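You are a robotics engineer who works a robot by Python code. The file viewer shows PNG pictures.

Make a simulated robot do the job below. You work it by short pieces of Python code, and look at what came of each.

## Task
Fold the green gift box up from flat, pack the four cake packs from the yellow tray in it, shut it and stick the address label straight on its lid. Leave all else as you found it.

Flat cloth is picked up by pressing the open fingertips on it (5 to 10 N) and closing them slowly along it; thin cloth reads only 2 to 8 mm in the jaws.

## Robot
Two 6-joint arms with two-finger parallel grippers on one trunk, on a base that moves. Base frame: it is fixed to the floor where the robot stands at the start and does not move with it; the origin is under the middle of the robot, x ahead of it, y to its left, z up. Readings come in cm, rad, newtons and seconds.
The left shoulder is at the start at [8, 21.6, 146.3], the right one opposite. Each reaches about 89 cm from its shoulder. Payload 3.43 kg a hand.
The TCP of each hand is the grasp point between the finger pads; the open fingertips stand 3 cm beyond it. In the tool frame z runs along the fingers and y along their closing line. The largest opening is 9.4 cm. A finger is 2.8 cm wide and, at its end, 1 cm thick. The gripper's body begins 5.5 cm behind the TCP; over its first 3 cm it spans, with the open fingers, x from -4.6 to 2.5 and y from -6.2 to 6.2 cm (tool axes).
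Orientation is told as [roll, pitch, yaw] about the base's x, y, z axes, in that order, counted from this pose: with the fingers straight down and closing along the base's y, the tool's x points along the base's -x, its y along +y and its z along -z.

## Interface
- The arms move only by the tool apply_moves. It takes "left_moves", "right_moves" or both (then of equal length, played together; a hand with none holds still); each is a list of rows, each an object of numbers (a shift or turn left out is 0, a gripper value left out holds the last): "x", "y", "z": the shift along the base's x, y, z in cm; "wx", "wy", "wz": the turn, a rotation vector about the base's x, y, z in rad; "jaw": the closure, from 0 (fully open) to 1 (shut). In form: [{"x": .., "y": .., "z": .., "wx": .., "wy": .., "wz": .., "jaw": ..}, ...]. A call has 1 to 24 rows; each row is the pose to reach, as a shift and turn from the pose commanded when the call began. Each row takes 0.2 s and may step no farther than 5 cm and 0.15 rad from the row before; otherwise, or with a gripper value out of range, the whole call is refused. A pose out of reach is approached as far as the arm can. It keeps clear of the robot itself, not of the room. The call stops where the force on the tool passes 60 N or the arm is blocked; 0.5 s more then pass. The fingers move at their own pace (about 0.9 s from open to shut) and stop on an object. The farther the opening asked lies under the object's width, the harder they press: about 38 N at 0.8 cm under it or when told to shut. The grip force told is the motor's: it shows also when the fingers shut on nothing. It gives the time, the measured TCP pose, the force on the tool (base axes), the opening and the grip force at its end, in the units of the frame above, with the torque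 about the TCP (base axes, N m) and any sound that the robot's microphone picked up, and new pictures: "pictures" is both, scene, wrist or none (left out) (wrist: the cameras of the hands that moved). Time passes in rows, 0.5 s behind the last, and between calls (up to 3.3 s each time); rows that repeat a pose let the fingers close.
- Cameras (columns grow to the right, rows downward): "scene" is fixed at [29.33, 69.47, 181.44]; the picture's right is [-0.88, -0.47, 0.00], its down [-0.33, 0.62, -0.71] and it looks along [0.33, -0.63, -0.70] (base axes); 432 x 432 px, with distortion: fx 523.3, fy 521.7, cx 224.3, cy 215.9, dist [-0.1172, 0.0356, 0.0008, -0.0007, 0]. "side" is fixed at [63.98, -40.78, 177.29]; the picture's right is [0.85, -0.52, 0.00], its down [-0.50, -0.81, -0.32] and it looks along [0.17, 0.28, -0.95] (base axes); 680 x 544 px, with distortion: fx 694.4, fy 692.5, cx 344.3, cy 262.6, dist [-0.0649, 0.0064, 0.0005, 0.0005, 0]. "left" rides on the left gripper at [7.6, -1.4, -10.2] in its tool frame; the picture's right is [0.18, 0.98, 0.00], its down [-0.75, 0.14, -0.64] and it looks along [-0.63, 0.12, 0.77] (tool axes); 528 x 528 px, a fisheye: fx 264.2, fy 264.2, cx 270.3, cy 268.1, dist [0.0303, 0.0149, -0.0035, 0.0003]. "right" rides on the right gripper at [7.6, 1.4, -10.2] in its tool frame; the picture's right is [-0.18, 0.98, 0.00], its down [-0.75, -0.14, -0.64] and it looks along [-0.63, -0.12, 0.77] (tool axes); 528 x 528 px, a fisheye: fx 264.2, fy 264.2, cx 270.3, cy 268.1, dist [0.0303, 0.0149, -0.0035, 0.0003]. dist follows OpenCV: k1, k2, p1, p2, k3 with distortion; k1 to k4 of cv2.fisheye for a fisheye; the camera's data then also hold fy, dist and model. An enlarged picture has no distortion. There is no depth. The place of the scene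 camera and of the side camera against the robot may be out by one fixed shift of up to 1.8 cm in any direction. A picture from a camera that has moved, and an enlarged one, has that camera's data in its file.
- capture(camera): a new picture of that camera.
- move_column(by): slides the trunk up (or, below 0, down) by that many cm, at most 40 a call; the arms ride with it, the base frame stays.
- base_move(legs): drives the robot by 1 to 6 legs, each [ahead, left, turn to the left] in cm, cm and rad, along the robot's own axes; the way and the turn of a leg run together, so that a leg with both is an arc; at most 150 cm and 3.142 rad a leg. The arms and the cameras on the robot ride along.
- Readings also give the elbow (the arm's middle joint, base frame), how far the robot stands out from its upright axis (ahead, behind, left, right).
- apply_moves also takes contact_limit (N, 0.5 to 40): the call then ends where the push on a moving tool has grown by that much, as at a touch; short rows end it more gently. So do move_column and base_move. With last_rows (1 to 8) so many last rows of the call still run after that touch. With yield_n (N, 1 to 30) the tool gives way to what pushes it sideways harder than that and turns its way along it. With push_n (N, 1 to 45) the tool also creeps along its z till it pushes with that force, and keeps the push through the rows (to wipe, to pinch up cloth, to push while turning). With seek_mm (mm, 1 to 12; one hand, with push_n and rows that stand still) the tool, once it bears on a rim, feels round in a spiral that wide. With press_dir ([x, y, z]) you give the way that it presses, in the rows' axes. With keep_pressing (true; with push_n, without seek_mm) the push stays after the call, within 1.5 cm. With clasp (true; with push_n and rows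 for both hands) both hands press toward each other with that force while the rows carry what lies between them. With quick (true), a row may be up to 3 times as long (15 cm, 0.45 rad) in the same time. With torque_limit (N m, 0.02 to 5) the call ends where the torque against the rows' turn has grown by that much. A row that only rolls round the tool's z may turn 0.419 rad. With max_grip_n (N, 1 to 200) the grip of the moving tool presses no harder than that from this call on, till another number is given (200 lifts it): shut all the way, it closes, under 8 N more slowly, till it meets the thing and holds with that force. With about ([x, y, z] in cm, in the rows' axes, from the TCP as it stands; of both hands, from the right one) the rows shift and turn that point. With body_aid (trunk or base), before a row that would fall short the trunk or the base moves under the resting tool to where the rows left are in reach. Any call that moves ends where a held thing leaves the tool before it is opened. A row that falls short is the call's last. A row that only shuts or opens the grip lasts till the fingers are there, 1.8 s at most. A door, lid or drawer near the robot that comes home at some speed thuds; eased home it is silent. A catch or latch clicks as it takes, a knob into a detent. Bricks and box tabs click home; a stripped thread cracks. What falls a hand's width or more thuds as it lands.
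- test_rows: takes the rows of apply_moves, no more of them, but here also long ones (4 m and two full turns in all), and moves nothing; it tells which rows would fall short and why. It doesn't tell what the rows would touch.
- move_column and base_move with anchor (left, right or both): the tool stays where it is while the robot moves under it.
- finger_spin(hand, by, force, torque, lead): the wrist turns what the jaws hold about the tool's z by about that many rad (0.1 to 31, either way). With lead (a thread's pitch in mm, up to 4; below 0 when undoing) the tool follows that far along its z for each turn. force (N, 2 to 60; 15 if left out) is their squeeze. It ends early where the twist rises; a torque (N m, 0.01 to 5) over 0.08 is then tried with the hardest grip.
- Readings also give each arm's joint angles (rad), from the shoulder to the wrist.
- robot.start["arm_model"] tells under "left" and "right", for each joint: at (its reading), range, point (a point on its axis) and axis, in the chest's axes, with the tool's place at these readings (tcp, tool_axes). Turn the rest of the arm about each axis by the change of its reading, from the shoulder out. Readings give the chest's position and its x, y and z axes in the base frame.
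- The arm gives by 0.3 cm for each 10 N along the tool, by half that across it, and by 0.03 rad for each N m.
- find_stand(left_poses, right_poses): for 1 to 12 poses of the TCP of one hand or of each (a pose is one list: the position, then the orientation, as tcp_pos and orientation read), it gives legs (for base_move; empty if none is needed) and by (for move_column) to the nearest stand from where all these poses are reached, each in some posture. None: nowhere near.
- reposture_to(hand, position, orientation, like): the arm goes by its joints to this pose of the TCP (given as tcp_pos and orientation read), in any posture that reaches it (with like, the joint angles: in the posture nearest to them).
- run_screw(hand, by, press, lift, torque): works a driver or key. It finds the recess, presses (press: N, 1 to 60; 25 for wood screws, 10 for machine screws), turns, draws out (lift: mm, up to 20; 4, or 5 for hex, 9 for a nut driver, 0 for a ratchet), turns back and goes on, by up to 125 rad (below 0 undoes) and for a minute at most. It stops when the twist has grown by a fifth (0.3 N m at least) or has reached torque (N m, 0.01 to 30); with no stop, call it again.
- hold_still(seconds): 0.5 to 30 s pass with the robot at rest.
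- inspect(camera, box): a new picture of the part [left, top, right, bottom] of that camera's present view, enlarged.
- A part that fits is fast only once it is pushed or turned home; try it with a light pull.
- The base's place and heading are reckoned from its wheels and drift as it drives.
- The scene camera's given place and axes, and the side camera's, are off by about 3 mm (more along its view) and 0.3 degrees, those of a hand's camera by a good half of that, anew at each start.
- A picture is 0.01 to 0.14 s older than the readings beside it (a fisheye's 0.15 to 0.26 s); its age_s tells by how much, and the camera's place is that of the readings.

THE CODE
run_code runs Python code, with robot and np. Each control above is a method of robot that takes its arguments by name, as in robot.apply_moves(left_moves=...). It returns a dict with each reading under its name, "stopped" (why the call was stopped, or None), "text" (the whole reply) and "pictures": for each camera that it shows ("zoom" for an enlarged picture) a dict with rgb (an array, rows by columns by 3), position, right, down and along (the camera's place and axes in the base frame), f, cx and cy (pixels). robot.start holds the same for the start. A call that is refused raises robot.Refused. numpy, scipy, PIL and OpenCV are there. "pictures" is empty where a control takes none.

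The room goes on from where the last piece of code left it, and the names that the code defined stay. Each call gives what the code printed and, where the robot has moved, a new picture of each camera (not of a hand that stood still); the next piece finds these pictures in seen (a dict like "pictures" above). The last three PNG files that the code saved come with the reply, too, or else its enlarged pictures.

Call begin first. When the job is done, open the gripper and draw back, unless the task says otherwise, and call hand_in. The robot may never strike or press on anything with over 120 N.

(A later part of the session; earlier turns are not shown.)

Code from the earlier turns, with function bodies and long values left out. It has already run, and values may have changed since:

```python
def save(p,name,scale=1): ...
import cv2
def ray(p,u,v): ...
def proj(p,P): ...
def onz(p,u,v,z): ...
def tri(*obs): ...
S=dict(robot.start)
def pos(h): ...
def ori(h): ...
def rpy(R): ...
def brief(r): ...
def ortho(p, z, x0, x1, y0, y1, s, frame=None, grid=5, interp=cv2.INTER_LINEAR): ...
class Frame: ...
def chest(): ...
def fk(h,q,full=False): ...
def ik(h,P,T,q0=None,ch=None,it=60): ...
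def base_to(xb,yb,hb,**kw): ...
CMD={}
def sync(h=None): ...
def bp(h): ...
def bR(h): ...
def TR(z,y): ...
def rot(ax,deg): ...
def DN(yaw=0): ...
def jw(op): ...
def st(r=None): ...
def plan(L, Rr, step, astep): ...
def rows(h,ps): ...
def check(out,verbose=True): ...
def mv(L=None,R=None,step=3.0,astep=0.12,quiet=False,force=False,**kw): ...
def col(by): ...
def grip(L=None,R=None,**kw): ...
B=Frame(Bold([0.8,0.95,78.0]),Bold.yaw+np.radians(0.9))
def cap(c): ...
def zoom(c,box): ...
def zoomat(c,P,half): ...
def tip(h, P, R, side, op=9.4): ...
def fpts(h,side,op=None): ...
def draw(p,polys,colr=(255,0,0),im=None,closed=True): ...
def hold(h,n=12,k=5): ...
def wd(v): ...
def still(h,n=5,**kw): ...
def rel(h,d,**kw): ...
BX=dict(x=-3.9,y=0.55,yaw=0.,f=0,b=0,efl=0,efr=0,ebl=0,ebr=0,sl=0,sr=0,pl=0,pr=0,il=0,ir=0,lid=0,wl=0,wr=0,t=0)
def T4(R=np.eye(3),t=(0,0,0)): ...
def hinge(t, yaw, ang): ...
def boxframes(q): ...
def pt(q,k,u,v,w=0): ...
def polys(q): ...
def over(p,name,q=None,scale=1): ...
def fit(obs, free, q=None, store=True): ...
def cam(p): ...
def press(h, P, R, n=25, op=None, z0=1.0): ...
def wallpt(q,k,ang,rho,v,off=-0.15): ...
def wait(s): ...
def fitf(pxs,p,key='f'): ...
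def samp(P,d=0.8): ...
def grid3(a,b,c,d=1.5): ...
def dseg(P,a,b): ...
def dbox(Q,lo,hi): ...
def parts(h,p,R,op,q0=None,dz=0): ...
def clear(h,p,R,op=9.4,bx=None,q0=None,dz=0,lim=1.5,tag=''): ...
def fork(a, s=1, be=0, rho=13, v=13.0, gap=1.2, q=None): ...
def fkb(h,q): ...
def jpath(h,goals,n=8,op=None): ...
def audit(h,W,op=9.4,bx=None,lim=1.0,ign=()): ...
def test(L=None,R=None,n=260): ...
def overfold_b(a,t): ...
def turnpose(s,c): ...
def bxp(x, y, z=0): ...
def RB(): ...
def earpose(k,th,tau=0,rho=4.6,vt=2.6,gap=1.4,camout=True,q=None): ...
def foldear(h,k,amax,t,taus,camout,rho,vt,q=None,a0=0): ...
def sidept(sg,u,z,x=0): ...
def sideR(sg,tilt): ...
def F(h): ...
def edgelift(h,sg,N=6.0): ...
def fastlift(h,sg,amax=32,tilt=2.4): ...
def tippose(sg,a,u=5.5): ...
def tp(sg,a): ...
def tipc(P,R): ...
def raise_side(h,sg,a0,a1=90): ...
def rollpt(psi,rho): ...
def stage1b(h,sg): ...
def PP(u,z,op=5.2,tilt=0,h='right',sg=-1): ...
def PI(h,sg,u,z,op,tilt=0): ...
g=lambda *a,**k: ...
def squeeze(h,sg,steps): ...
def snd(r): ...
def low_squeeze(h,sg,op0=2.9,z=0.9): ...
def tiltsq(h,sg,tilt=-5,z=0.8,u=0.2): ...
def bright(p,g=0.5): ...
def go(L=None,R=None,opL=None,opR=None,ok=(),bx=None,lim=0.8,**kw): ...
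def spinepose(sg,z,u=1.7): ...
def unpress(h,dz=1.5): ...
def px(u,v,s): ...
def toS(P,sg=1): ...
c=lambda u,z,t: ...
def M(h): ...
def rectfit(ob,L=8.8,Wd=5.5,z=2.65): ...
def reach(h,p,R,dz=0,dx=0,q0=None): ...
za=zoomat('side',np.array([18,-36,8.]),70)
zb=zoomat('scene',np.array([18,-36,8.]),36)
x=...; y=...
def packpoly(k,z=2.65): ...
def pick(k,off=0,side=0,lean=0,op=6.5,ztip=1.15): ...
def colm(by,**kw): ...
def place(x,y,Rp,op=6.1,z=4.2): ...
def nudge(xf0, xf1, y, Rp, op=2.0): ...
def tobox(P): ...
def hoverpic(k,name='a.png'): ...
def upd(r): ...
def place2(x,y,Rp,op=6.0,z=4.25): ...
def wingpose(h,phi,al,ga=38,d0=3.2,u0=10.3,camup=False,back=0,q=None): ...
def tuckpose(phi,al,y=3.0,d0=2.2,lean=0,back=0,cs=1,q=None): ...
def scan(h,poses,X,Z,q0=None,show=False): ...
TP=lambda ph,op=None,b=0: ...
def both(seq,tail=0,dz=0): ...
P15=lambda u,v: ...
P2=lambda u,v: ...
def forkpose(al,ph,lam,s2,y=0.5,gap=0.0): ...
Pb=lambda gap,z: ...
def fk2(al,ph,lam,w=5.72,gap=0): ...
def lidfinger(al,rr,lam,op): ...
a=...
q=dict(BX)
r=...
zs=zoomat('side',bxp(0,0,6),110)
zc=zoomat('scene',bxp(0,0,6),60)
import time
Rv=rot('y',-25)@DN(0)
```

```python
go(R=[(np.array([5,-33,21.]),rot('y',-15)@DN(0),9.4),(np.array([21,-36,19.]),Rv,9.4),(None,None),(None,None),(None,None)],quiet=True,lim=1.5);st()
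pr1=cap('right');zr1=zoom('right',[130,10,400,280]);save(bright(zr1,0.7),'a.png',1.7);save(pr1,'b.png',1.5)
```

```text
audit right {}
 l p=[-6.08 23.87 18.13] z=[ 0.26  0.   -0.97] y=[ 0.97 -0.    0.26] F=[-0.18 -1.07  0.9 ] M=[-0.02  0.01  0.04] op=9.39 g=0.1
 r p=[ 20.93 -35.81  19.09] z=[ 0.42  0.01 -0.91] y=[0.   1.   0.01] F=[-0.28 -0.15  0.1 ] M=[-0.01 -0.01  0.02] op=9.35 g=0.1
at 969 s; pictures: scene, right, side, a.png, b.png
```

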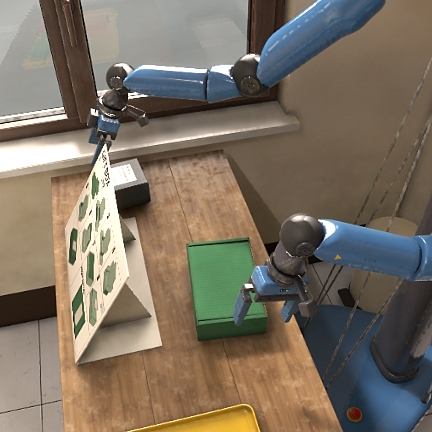

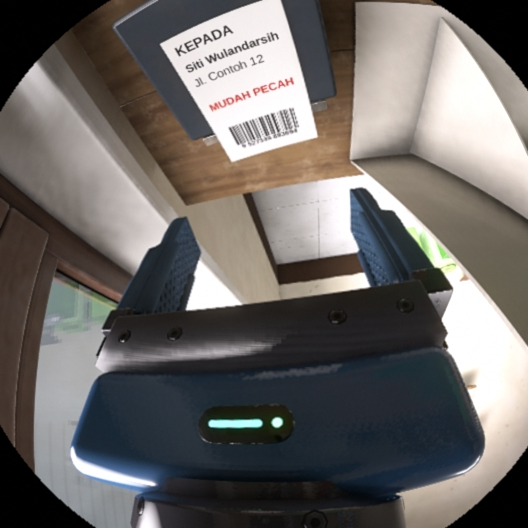

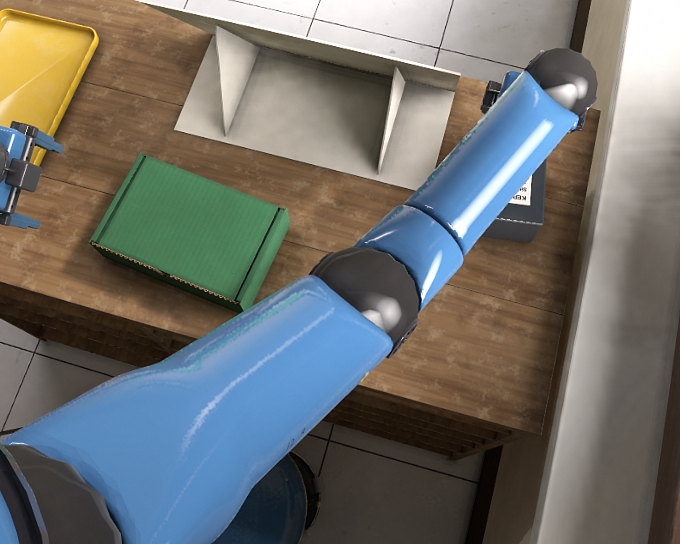

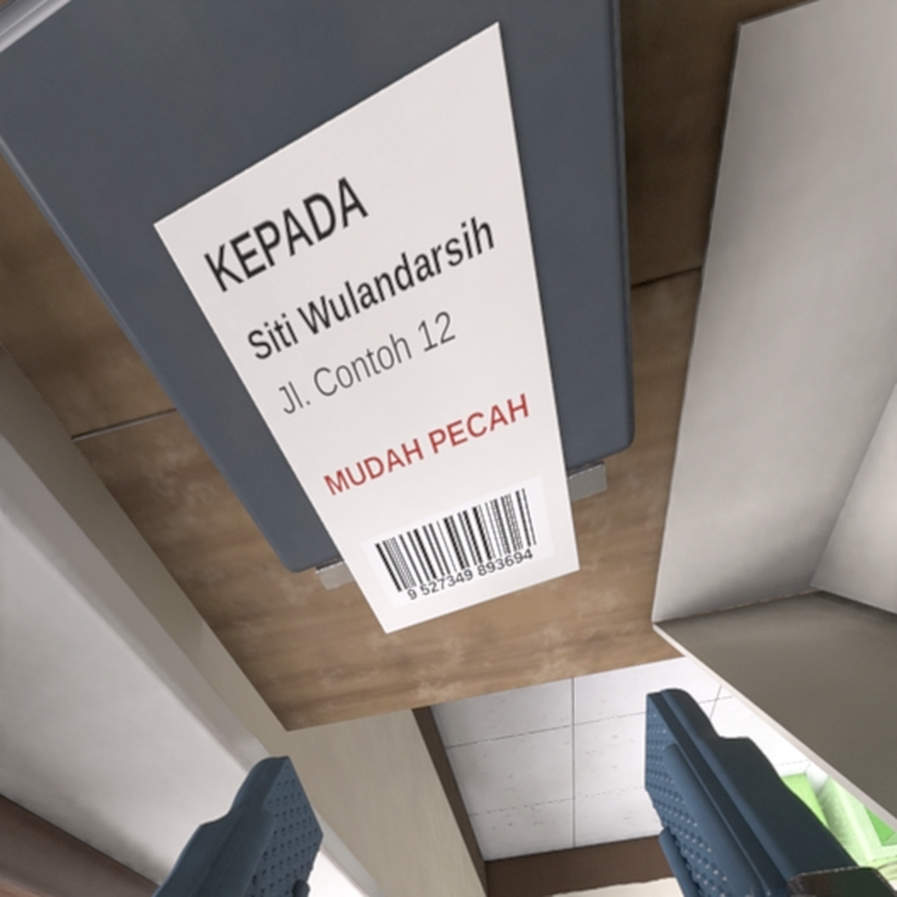

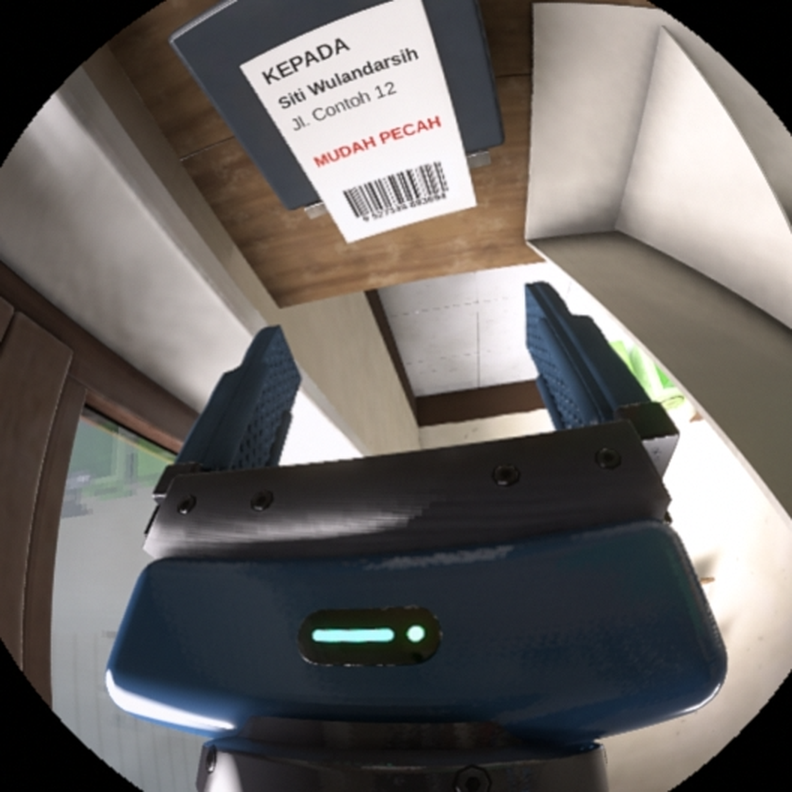

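```python
P17=lambda u,v:px(u,v,1.7)
pairs={'n+':((303,645),(497,22)),'n-':((685,695),(153,224)),'f-':((717,191),(387,633)),'f+':((348,144),(579,569)),'pl+':((277,243),(607,489)),'pl-':((767,303),(327,589)),'d+':((228,281),(634,443)),'d-':((808,350),(292,572))}
LB={}
for k,(a,b) in pairs.items():
    t=tri((za,*P15(*a)),(zr1,*P17(*b)));LB[k]=t[0];print(k,t)
print(tri((zb,*P2(705,496)),(zr1,*P17(497,22))),tri((zb,*P2(621,304)),(zr1,*P17(153,224))))
for a,b in[('n+','n-'),('f+','f-'),('n+','f+'),('n-','f-')]:
    d=LB[b]-LB[a];print(a,b,np.linalg.norm(d).round(2),np.degrees(np.arctan2(d[1],d[0])).round(2))
print('floor',[onz(zr1,*P17(*u),-78).round(0) for u in[(483,862),(660,836),(432,708)]])
print('table far',[onz(zr1,*P17(*u),0).round(1) for u in[(287,730),(680,657),(654,623),(738,25)]])
```

```text
n+ (array([ 12.3 , -32.98,   7.29]), [0.08, 0.08])
n- (array([ 13.45, -40.64,   6.88]), [0.0, 0.0])
f- (array([ 24.18, -38.87,   7.97]), [0.13, 0.13])
f+ (array([ 22.97, -31.51,   8.28]), [0.02, 0.02])
pl+ (array([ 20.62, -30.62,   7.95]), [0.08, 0.08])
pl- (array([ 22.52, -40.54,   7.04]), [0.1, 0.1])
d+ (array([ 19.66, -29.85,   7.66]), [0.07, 0.07])
d- (array([ 22.08, -41.69,   6.36]), [0.07, 0.07])
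(array([ 12.21, -32.92,   7.63]), [0.07, 0.07]) (array([ 13.19, -40.29,   7.84]), [0.07, 0.07])
n+ n- 7.76 -81.43
f+ f- 7.47 -80.67
n+ f+ 10.82 7.84
n- f- 10.93 9.33
floor [array([222., -57., -78.]), array([222.,  17., -78.]), array([123., -56., -78.])]
table far [array([ 37. , -49.7,   0. ]), array([ 37.1, -23.8,  -0. ]), array([ 34. , -25.8,   0. ]), array([ 14.6, -26.1,   0. ])]
at 969 s; pictures: none, as the robot has not moved
```

```python
go(R=[(np.array([5,-33,21.]),rot('y',-15)@DN(0),9.4),(np.array([-3,-20,22.]),rot('y',-25)@DN(0),9.4)],quiet=True,lim=1.5)
SV=[]
def look(p,R,name):
    W=jpath('left',[(np.array(p,float),R)],n=6,op=9.4)
    go(L=W+[(None,None)]*3,quiet=True,lim=2.5);pic=cap('left');SV.append(pic);save(pic,name,1.5)
go(L=[(np.array([-4,34,24.]),rot('y',-20)@DN(-60),9.4)],quiet=True)
look([5,62,32],rot('z',45)@rot('y',-55)@DN(0),'a.png')
look([-22,72,32],rot('z',95)@rot('y',-50)@DN(0),'b.png')
st()
```

```text
audit right {}
audit left {}
audit left {}
audit left {}
 l p=[-22.06  71.98  31.96] z=[-0.07  0.76 -0.64] y=[-1.   -0.09 -0.  ] F=[-0.5  0.2  0.1] M=[-0.01 -0.01 -0.01] op=9.39 g=0.1
 r p=[ -3.23 -19.69  22.09] z=[ 0.42  0.01 -0.91] y=[-0.    1.    0.01] F=[ 0.16 -0.56 -0.5 ] M=[ 0.01  0.01 -0.01] op=9.35 g=0.0
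at 981 s; pictures: scene, right, left, side, a.png, b.png
```

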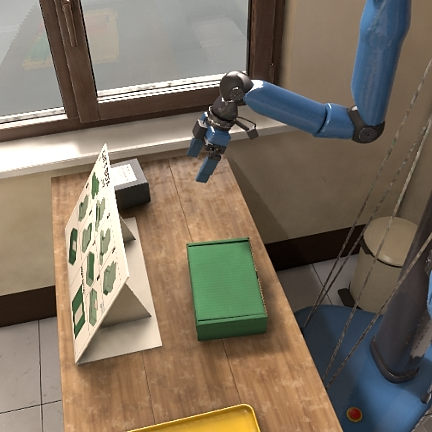

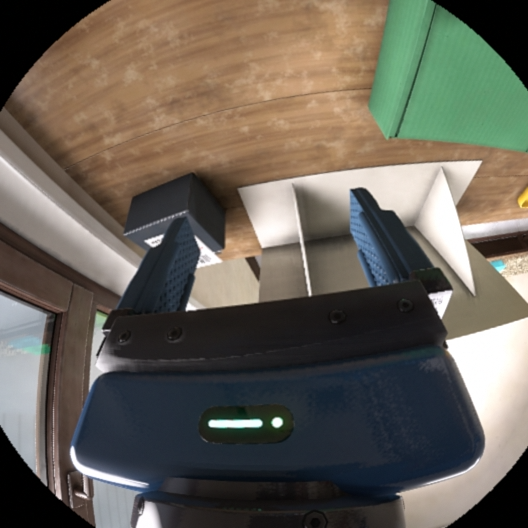

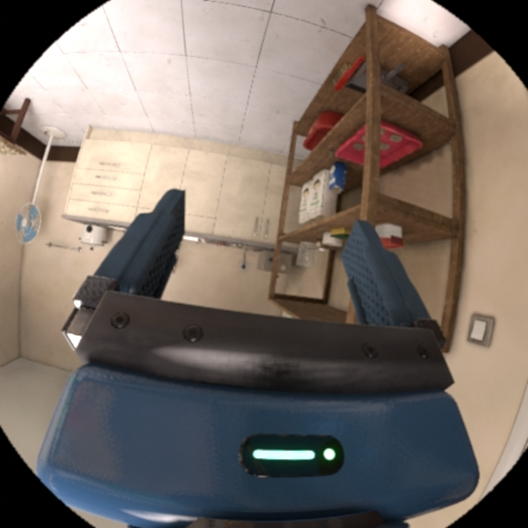

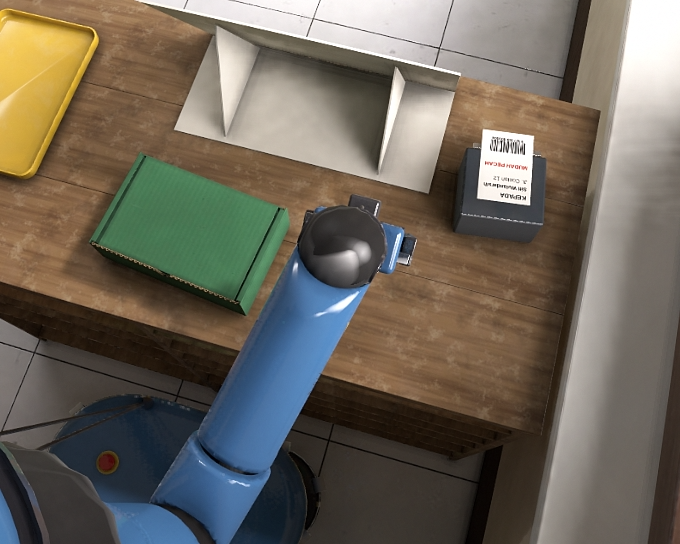

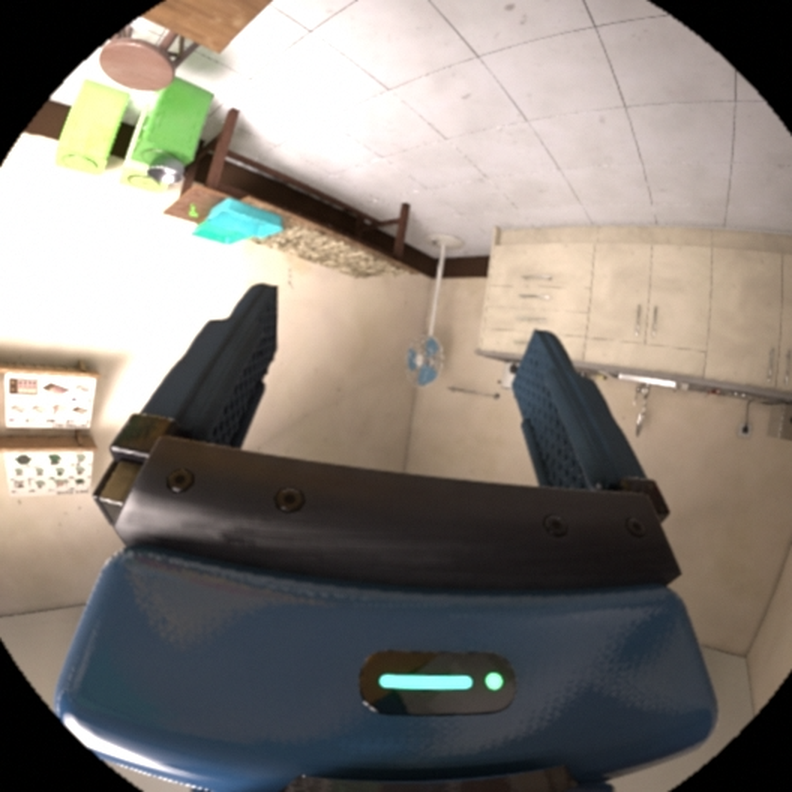

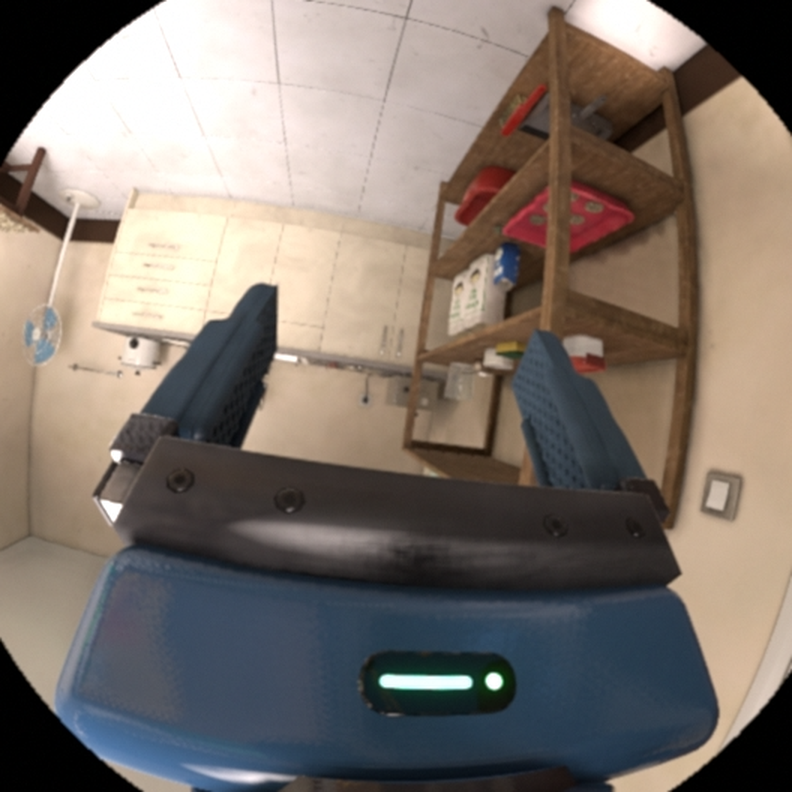

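```python
look([-35,68,25],rot('z',95)@rot('y',-12)@DN(0),'c.png')
a_,b_,c_p=SV[0],SV[1],SV[2]
print('shelf feet',[onz(b_,*P15(*u),-78).round(0) for u in[(556,12),(668,72),(445,183),(705,50)]])
print('kitchen',[onz(b_,*P15(*u),-78).round(0) for u in[(133,190),(430,230)]])
print('table',[onz(a_,*P15(*u),-78).round(0) for u in[(234,112),(406,205)]],'green',[onz(a_,*P15(*u),-78).round(0) for u in[(180,80),(212,95),(88,82)]])
print('stool seat',onz(a_,*P15(137,63),-33).round(0),'foot',onz(a_,*P15(195,42),-78).round(0),'counter corner',onz(a_,*P15(222,52),0).round(0))
ims=[ortho(p_,-78,-130,240,-70,260,1.3,grid=40) for p_ in (a_,b_,c_p)]
save(np.hstack(ims),'a.png',1.2)
```

```text
audit left {}
shelf feet [array([-58., 122., -78.]), array([-97., 122., -78.]), array([-58., 229., -78.]), array([-100.,  108.,  -78.])]
kitchen [array([128., 288., -78.]), array([-66., 285., -78.])]
table [array([168., 110., -78.]), array([168., 237., -78.])] green [array([162.,  79., -78.]), array([163.,  96., -78.]), array([191.,  43., -78.])]
stool seat [ 95.  56. -33.] foot [135.  74. -78.] counter corner [36. 62.  0.]
at 983 s; pictures: scene, left, side, c.png, a.png
```

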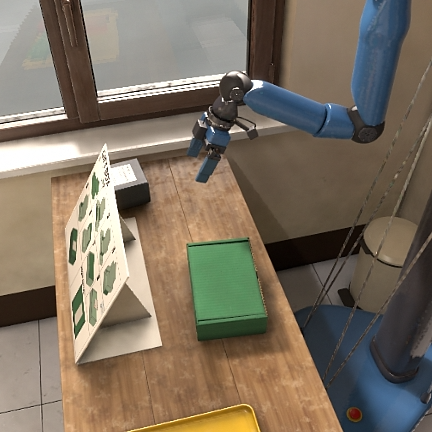

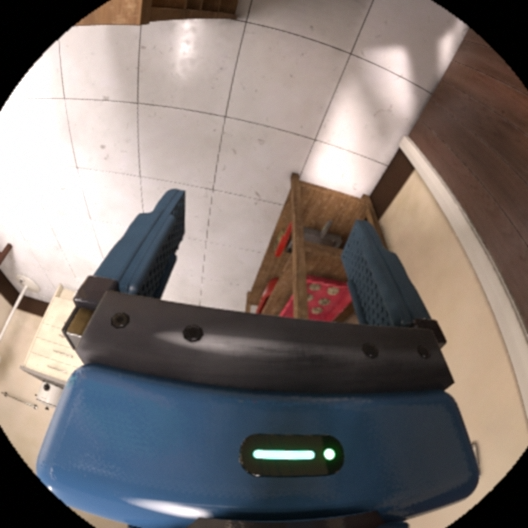

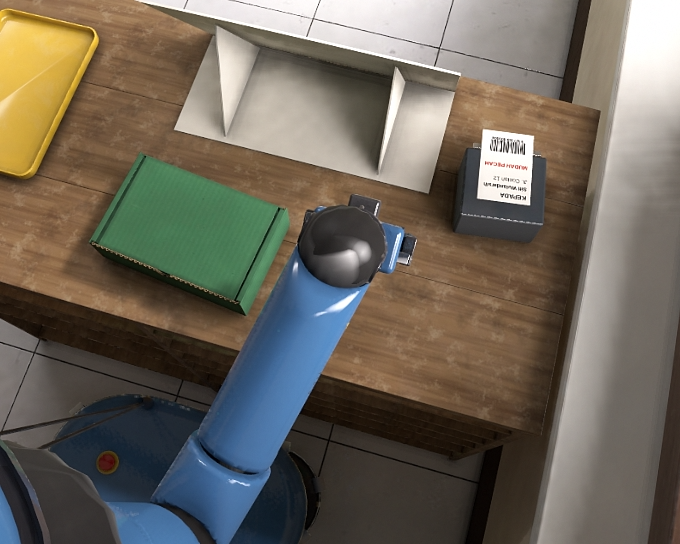

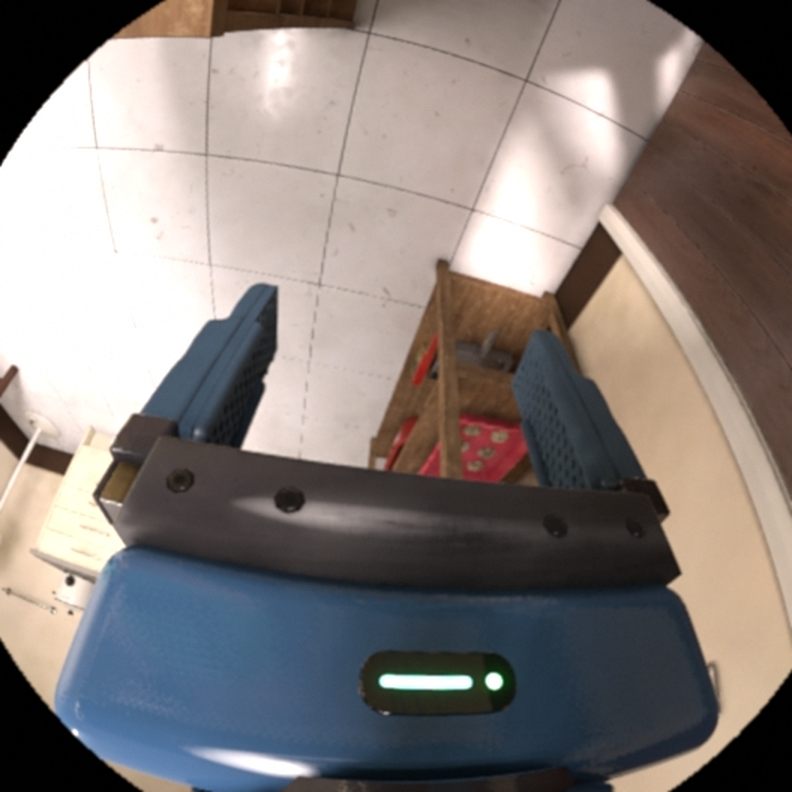

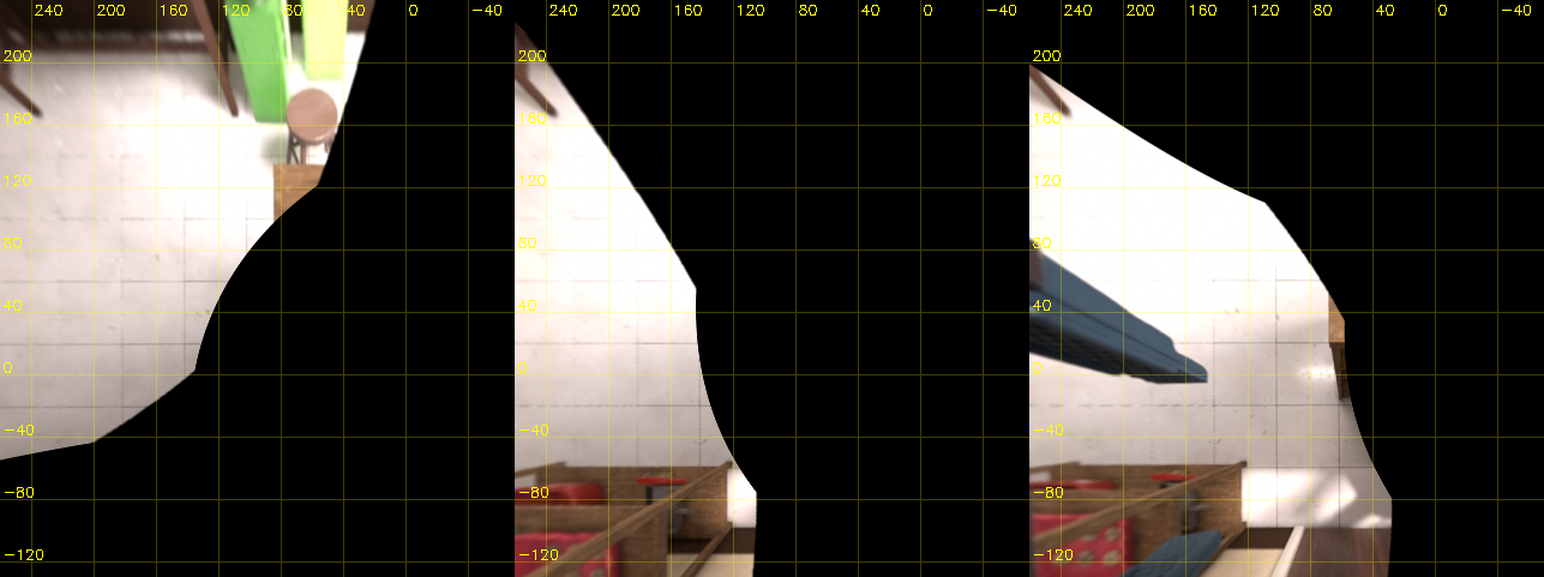

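```python
look([-50,66,14],rot('z',90)@rot('y',18)@DN(0),'c.png')
pb1=SV[-1]
look([-68,62,14],rot('z',110)@rot('y',18)@DN(0),'b.png');pb2=SV[-1]
x,y,hh=S['robot x, y, heading'];rb=B.inv([x,y,0]);print(rb,hh-B.yaw,S['stands out'])
ps2=cap('side');psc=cap('scene')
ims=[ortho(bright(p_,0.7),-78+15,-100,-5,-40,70,3.5,grid=10) for p_ in (pb1,pb2,ps2,psc)]
save(np.vstack([np.hstack(ims[:2]),np.hstack(ims[2:])]),'a.png',1.3)
```

```text
audit left {}
Traceback (most recent call last):
  File "code167", line 3, in <module>
    look([-68,62,14],rot('z',110)@rot('y',18)@DN(0),'b.png');pb2=SV[-1]
    ~~~~^^^^^^^^^^^^^^^^^^^^^^^^^^^^^^^^^^^^^^^^^^^^^^^^^^^^
  File "code165", line 4, in look
    W=jpath('left',[(np.array(p,float),R)],n=6,op=9.4)
  File "code40", line 7, in jpath
    if e>0.2: raise RuntimeError(f'goal unreachable {g[0]} {e} {q1}')
              ^^^^^^^^^^^^^^^^^^^^^^^^^^^^^^^^^^^^^^^^^^^^^^^^^^^^^^^
RuntimeError: goal unreachable [-68.  62.  14.] 19.58282389260101 [ 1.87  0.27  0.    1.4  -0.11 -1.96 -0.37]
at 986 s; pictures: scene, left, side, c.png
```

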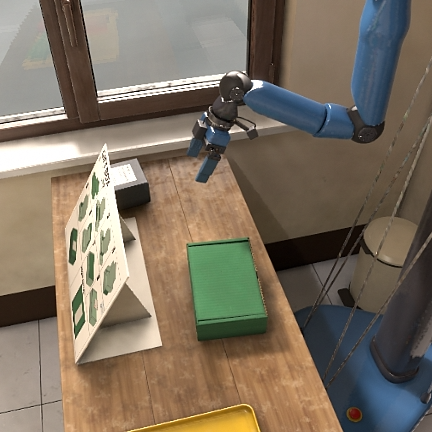

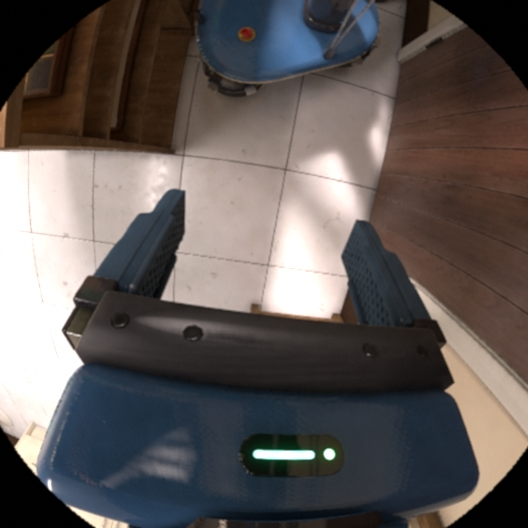

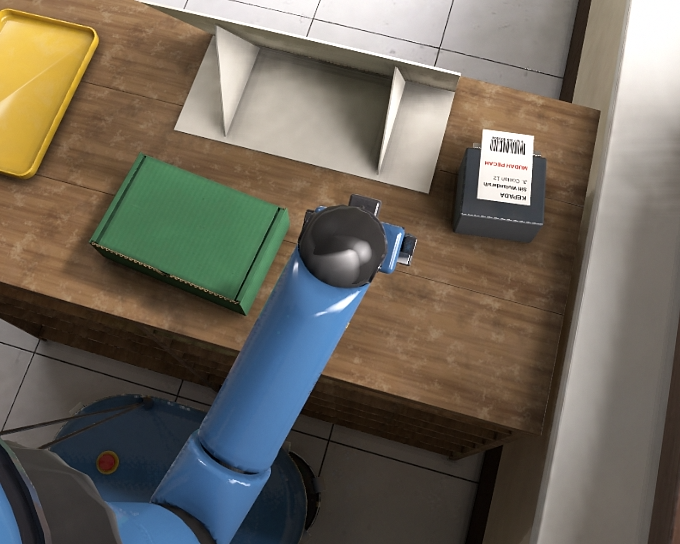

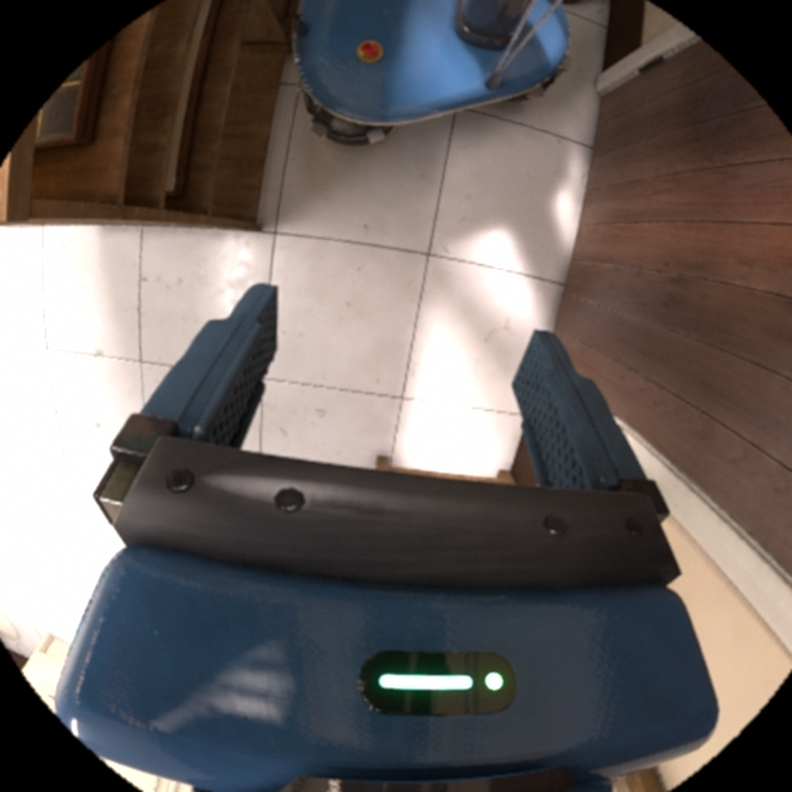

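```python
print('counter foot',onz(pb1,*P15(262,230),-78).round(1),onz(c_p,*P15(355,28),-78).round(1),'top corner',onz(pb1,*P15(8,222),0).round(1))
print('shelf',onz(c_p,*P15(440,262),-78).round(1),onz(c_p,*P15(449,263),-78).round(1),onz(pb1,*P15(378,457),-78).round(1),onz(b_,*P15(550,10),-78).round(1))
print('door',[onz(pb1,*P15(*u),-78).round(1) for u in[(590,150),(563,300),(597,92)]])
print('wheel',[onz(pb1,*P15(*u),-68).round(1) for u in[(345,143),(313,125),(385,135),(563,75)]])
def robB():
    x,y,hh=S['robot x, y, heading'];c,C=chest();p=B.inv([x,y,0]);return np.array([p[0],p[1],0]),np.degrees(np.arctan2(C[1,0],C[0,0])-B.yaw)
def RF(p,R):
    o,hd=robB();return o+rot('z',hd)@np.array(p,float),rot('z',hd)@R
TL=lambda:RF([42,19,27],rot('y',-35)@DN(0));TRr=lambda:RF([42,-19,27],rot('y',-35)@DN(0))
go(L=jpath('left',[(np.array([-25,66,26.]),rot('z',65)@rot('y',-20)@DN(0)),TL()],n=6,op=9.4),R=[(*TRr(),9.4)],quiet=True,lim=2.5)
print(S['stands out'],B.inv(S['left_elbow']),B.inv(S['right_elbow']),robB())
```

```text
counter foot [-16.4  61.1 -78. ] [-16.3  61.  -78. ] top corner [-17.   61.5   0. ]
shelf [-56.8 121.9 -78. ] [-59.7 121.4 -78. ] [-56.4 121.4 -78. ] [-56.2 122.4 -78. ]
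door [array([-98.1,  21.9, -78. ]), array([-99.7,  65.4, -78. ]), array([-97.4,   3.9, -78. ])]
wheel [array([-35.7,  38.7, -68. ]), array([-27.6,  35.2, -68. ]), array([-44.2,  35.4, -68. ]), array([-83. ,   8.4, -68. ])]
audit left {}
audit right {}
[44.9, 40.2, 35.7, 36.3] [-47.21  31.46  32.37] [-47.19 -13.62  31.97] (array([-47.67,   9.26,   0.  ]), np.float64(0.08862073926785301))
at 993 s; pictures: scene, right, left, side
```

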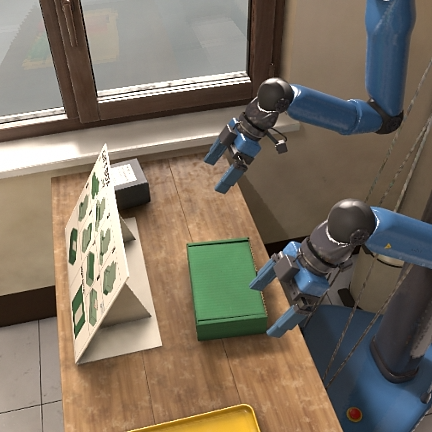

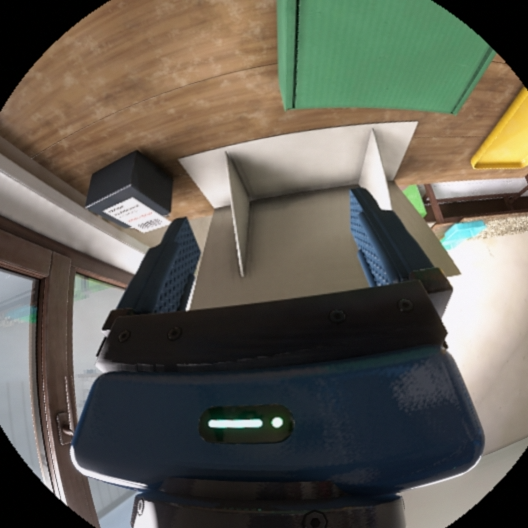

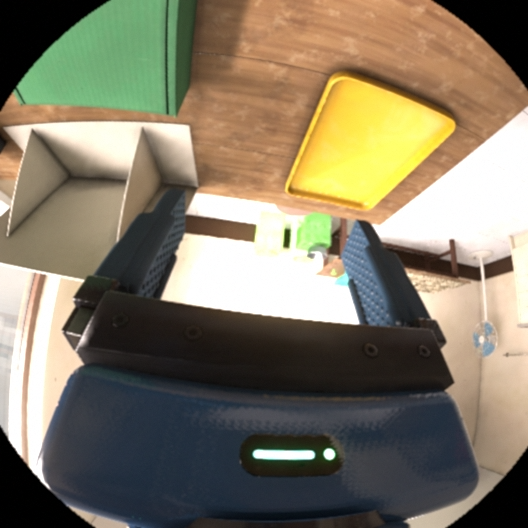

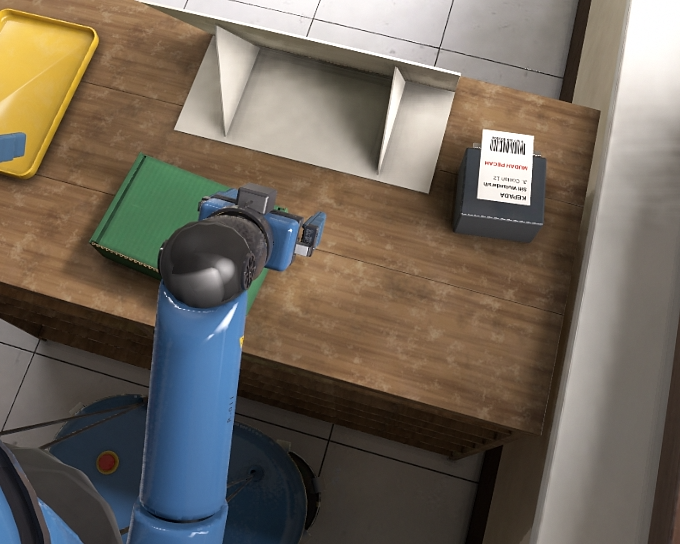

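```python
def drive(*goals,**kw):
    # goals: (x,y,heading deg) in the table frame; one leg each
    o,hd=robB();o=o[:2];legs=[]
    for x,y,hg in goals:
        d=rot('z',-hd)[:2,:2]@(np.array([x,y])-o);t=(hg-hd+180)%360-180 if abs(hg-hd)>181 else hg-hd
        legs.append([float(d[0]),float(d[1]),float(np.radians(t))]);o=np.array([x,y],float);hd=hd+t
    r=upd(robot.base_move(legs=legs,**kw));print(np.round(legs,2).tolist(),r['stopped'],snd(r));
    r2=upd(robot.hold_still(seconds=0.6));sync();print(robB(),S['stands out']);return r
r=drive((-53,18,0),(-53,76,0))
pr=cap('right');pl=cap('left')
CT=np.array([[-16.8,-49,0],[36.8,-49,0],[36.8,61.6,0],[-16.8,61.6,0]])
def ctdraw(p):
    im=p['rgb'].copy()
    for i in range(4):
        Q=np.linspace(CT[i],CT[(i+1)%4],80);Q=Q[((Q-p['position'])@p['along'])>0.2*np.linalg.norm(Q-p['position'],axis=1)]
        if len(Q)>1:cv2.polylines(im,[np.round(proj(p,Q)*16).astype(np.int32)],False,(255,0,0),1,cv2.LINE_AA,4)
    return im
save(ctdraw(pr),'a.png',1.5)
```

```text
[[-5.32, 8.75, -0.0], [0.0, 58.0, 0.0]] None []
(array([-52.45,  76.5 ,   0.  ]), np.float64(-0.4626160348439344)) [44.9, 37.8, 36.6, 35.7]
at 999 s; pictures: scene, right, left, side, a.png
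```

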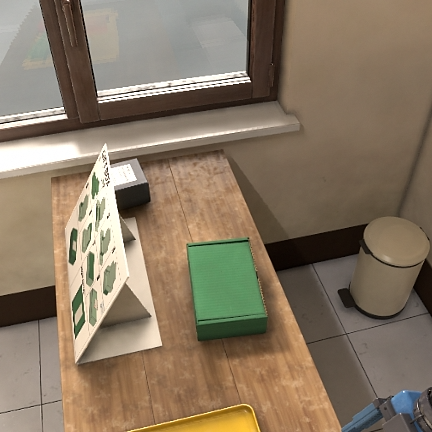

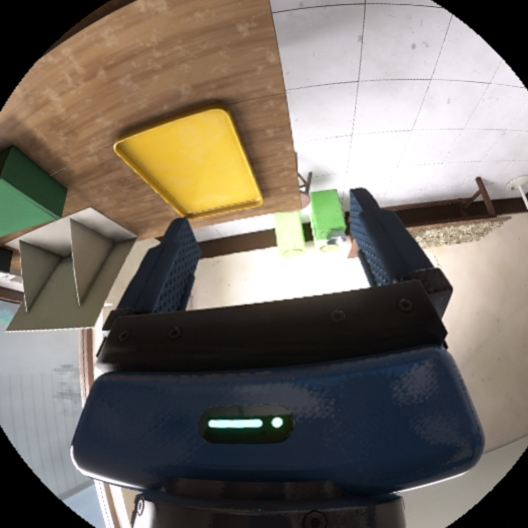

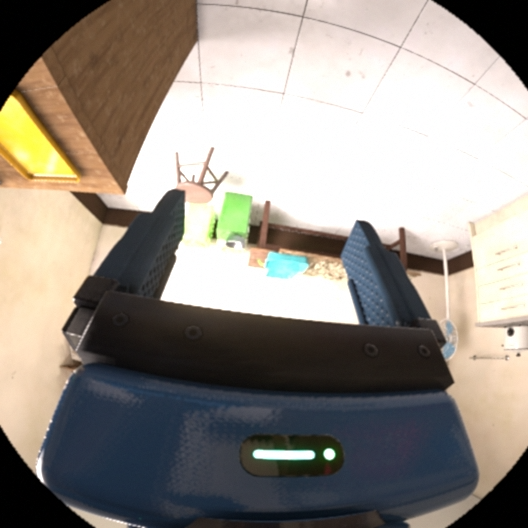

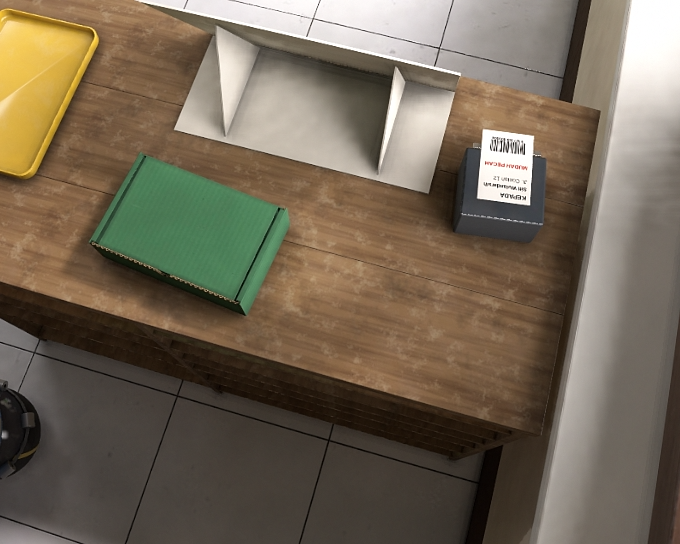

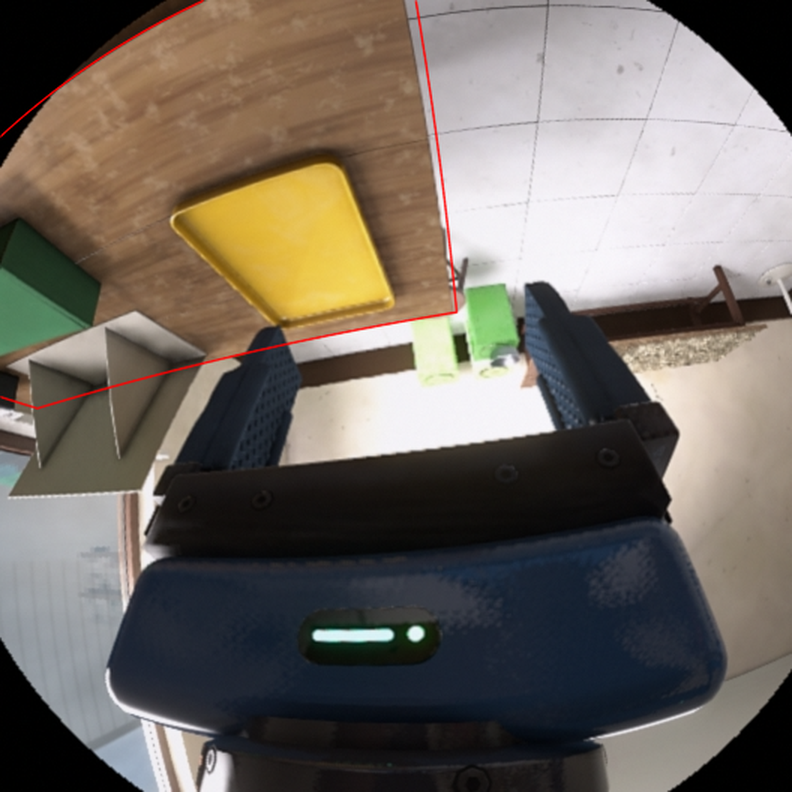

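```python
print('stool feet',[onz(pl,*u,-78).round(0) for u in[(177,153),(212,148),(228,172)]],'counter far foot',onz(pl,198,40,-78).round(1))
r=drive((-52,85.8,0),(-39,94.8,0))
if r['stopped'] is None: r=drive((-22,106,0),(25,108,0))
pl=cap('left');pr=cap('right');save(ctdraw(pr),'a.png',1.5)
```

```text
stool feet [array([119.,  40., -78.]), array([110.,  65., -78.]), array([134.,  75., -78.])] counter far foot [ 36.5  60.8 -78. ]
  ** extra {'stopped in leg 2': "the robot was blocked (the scanner: something stands in the base's way); the commanded pose is now the measured one"}
[[0.37, 9.3, 0.01], [13.0, 9.0, 0.0]] stopped in leg 2: the robot was blocked (the scanner: something stands in the base's way); the commanded pose is now the measured one []
(array([-44.42,  91.23,   0.  ]), np.float64(0.023821488681857565)) [44.9, 41.2, 36.1, 34.9]
at 1005 s; pictures: scene, right, left, side, a.png
```

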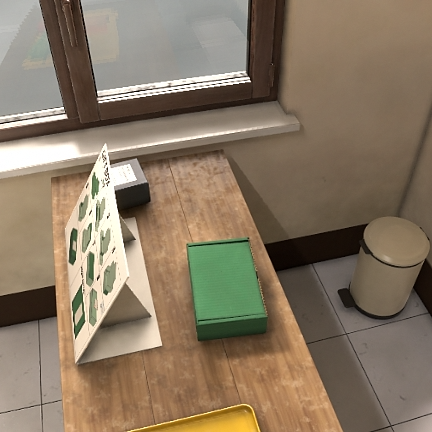

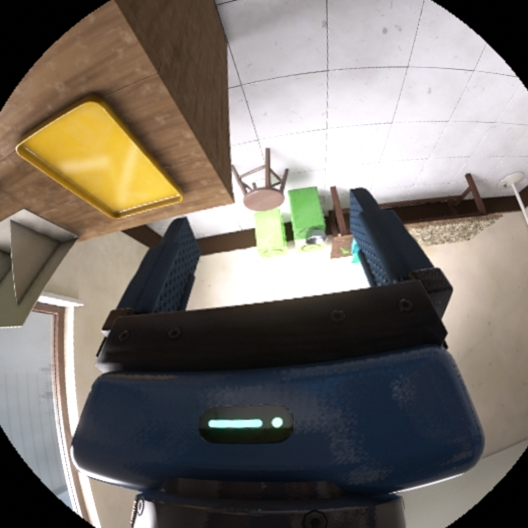

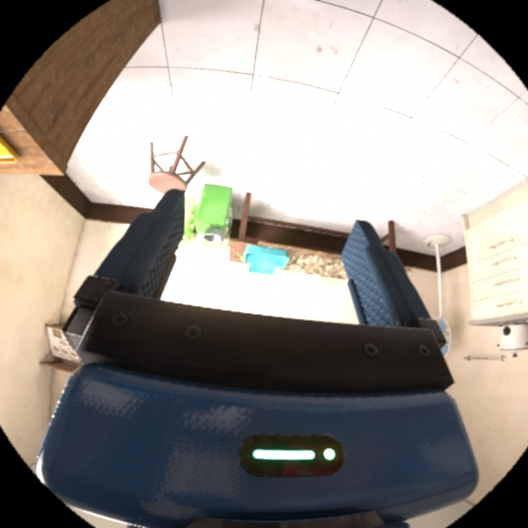

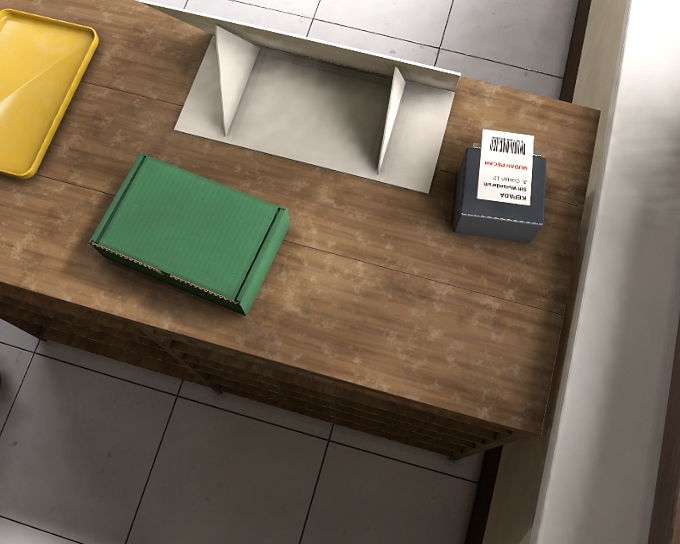

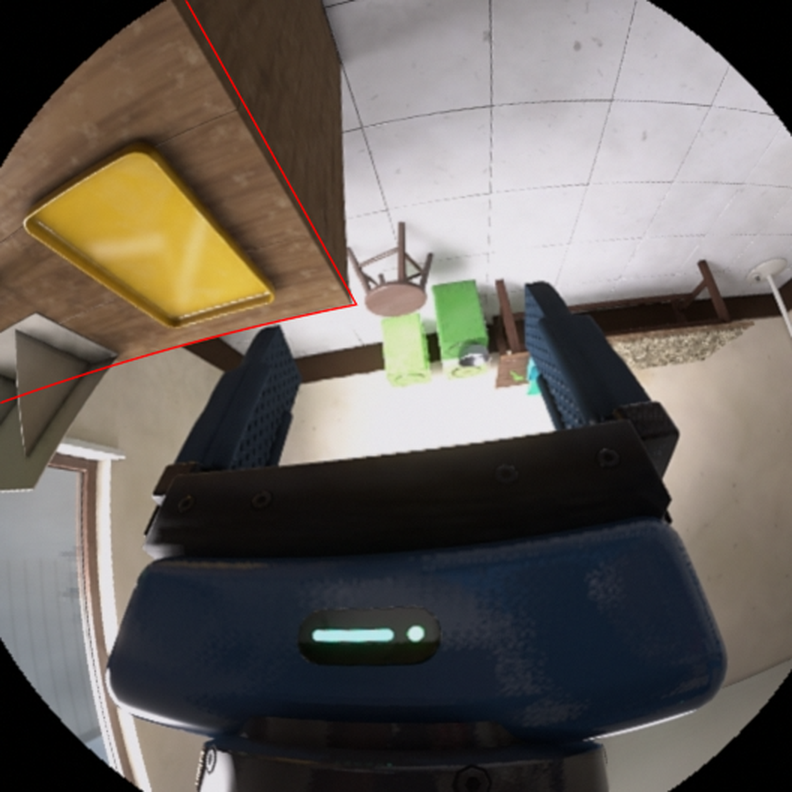

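```python
pR_=RF([36,-16,6],rot('y',10)@DN(0));pL_=RF([30,30,6],rot('z',35)@rot('y',10)@DN(0))
print(pR_[0],pL_[0])
go(R=jpath('right',[pR_],n=5,op=9.4)+[(None,None)]*3,L=jpath('left',[pL_],n=5,op=9.4)+[(None,None)]*3,quiet=True,lim=3)
pr=cap('right');pl=cap('left');save(bright(pr,0.7),'a.png',1.5);save(bright(pl,0.7),'b.png',1.5)
ims=[ortho(bright(p_,0.7),-68,-90,10,40,140,4,grid=10) for p_ in (pr,pl)]
save(np.hstack(ims),'c.png',1.5)
```

```text
[-8.41 75.25  6.  ] [-14.43 121.25   6.  ]
audit left {}
audit right {}
at 1008 s; pictures: scene, right, left, side, a.png, b.png, c.png
```

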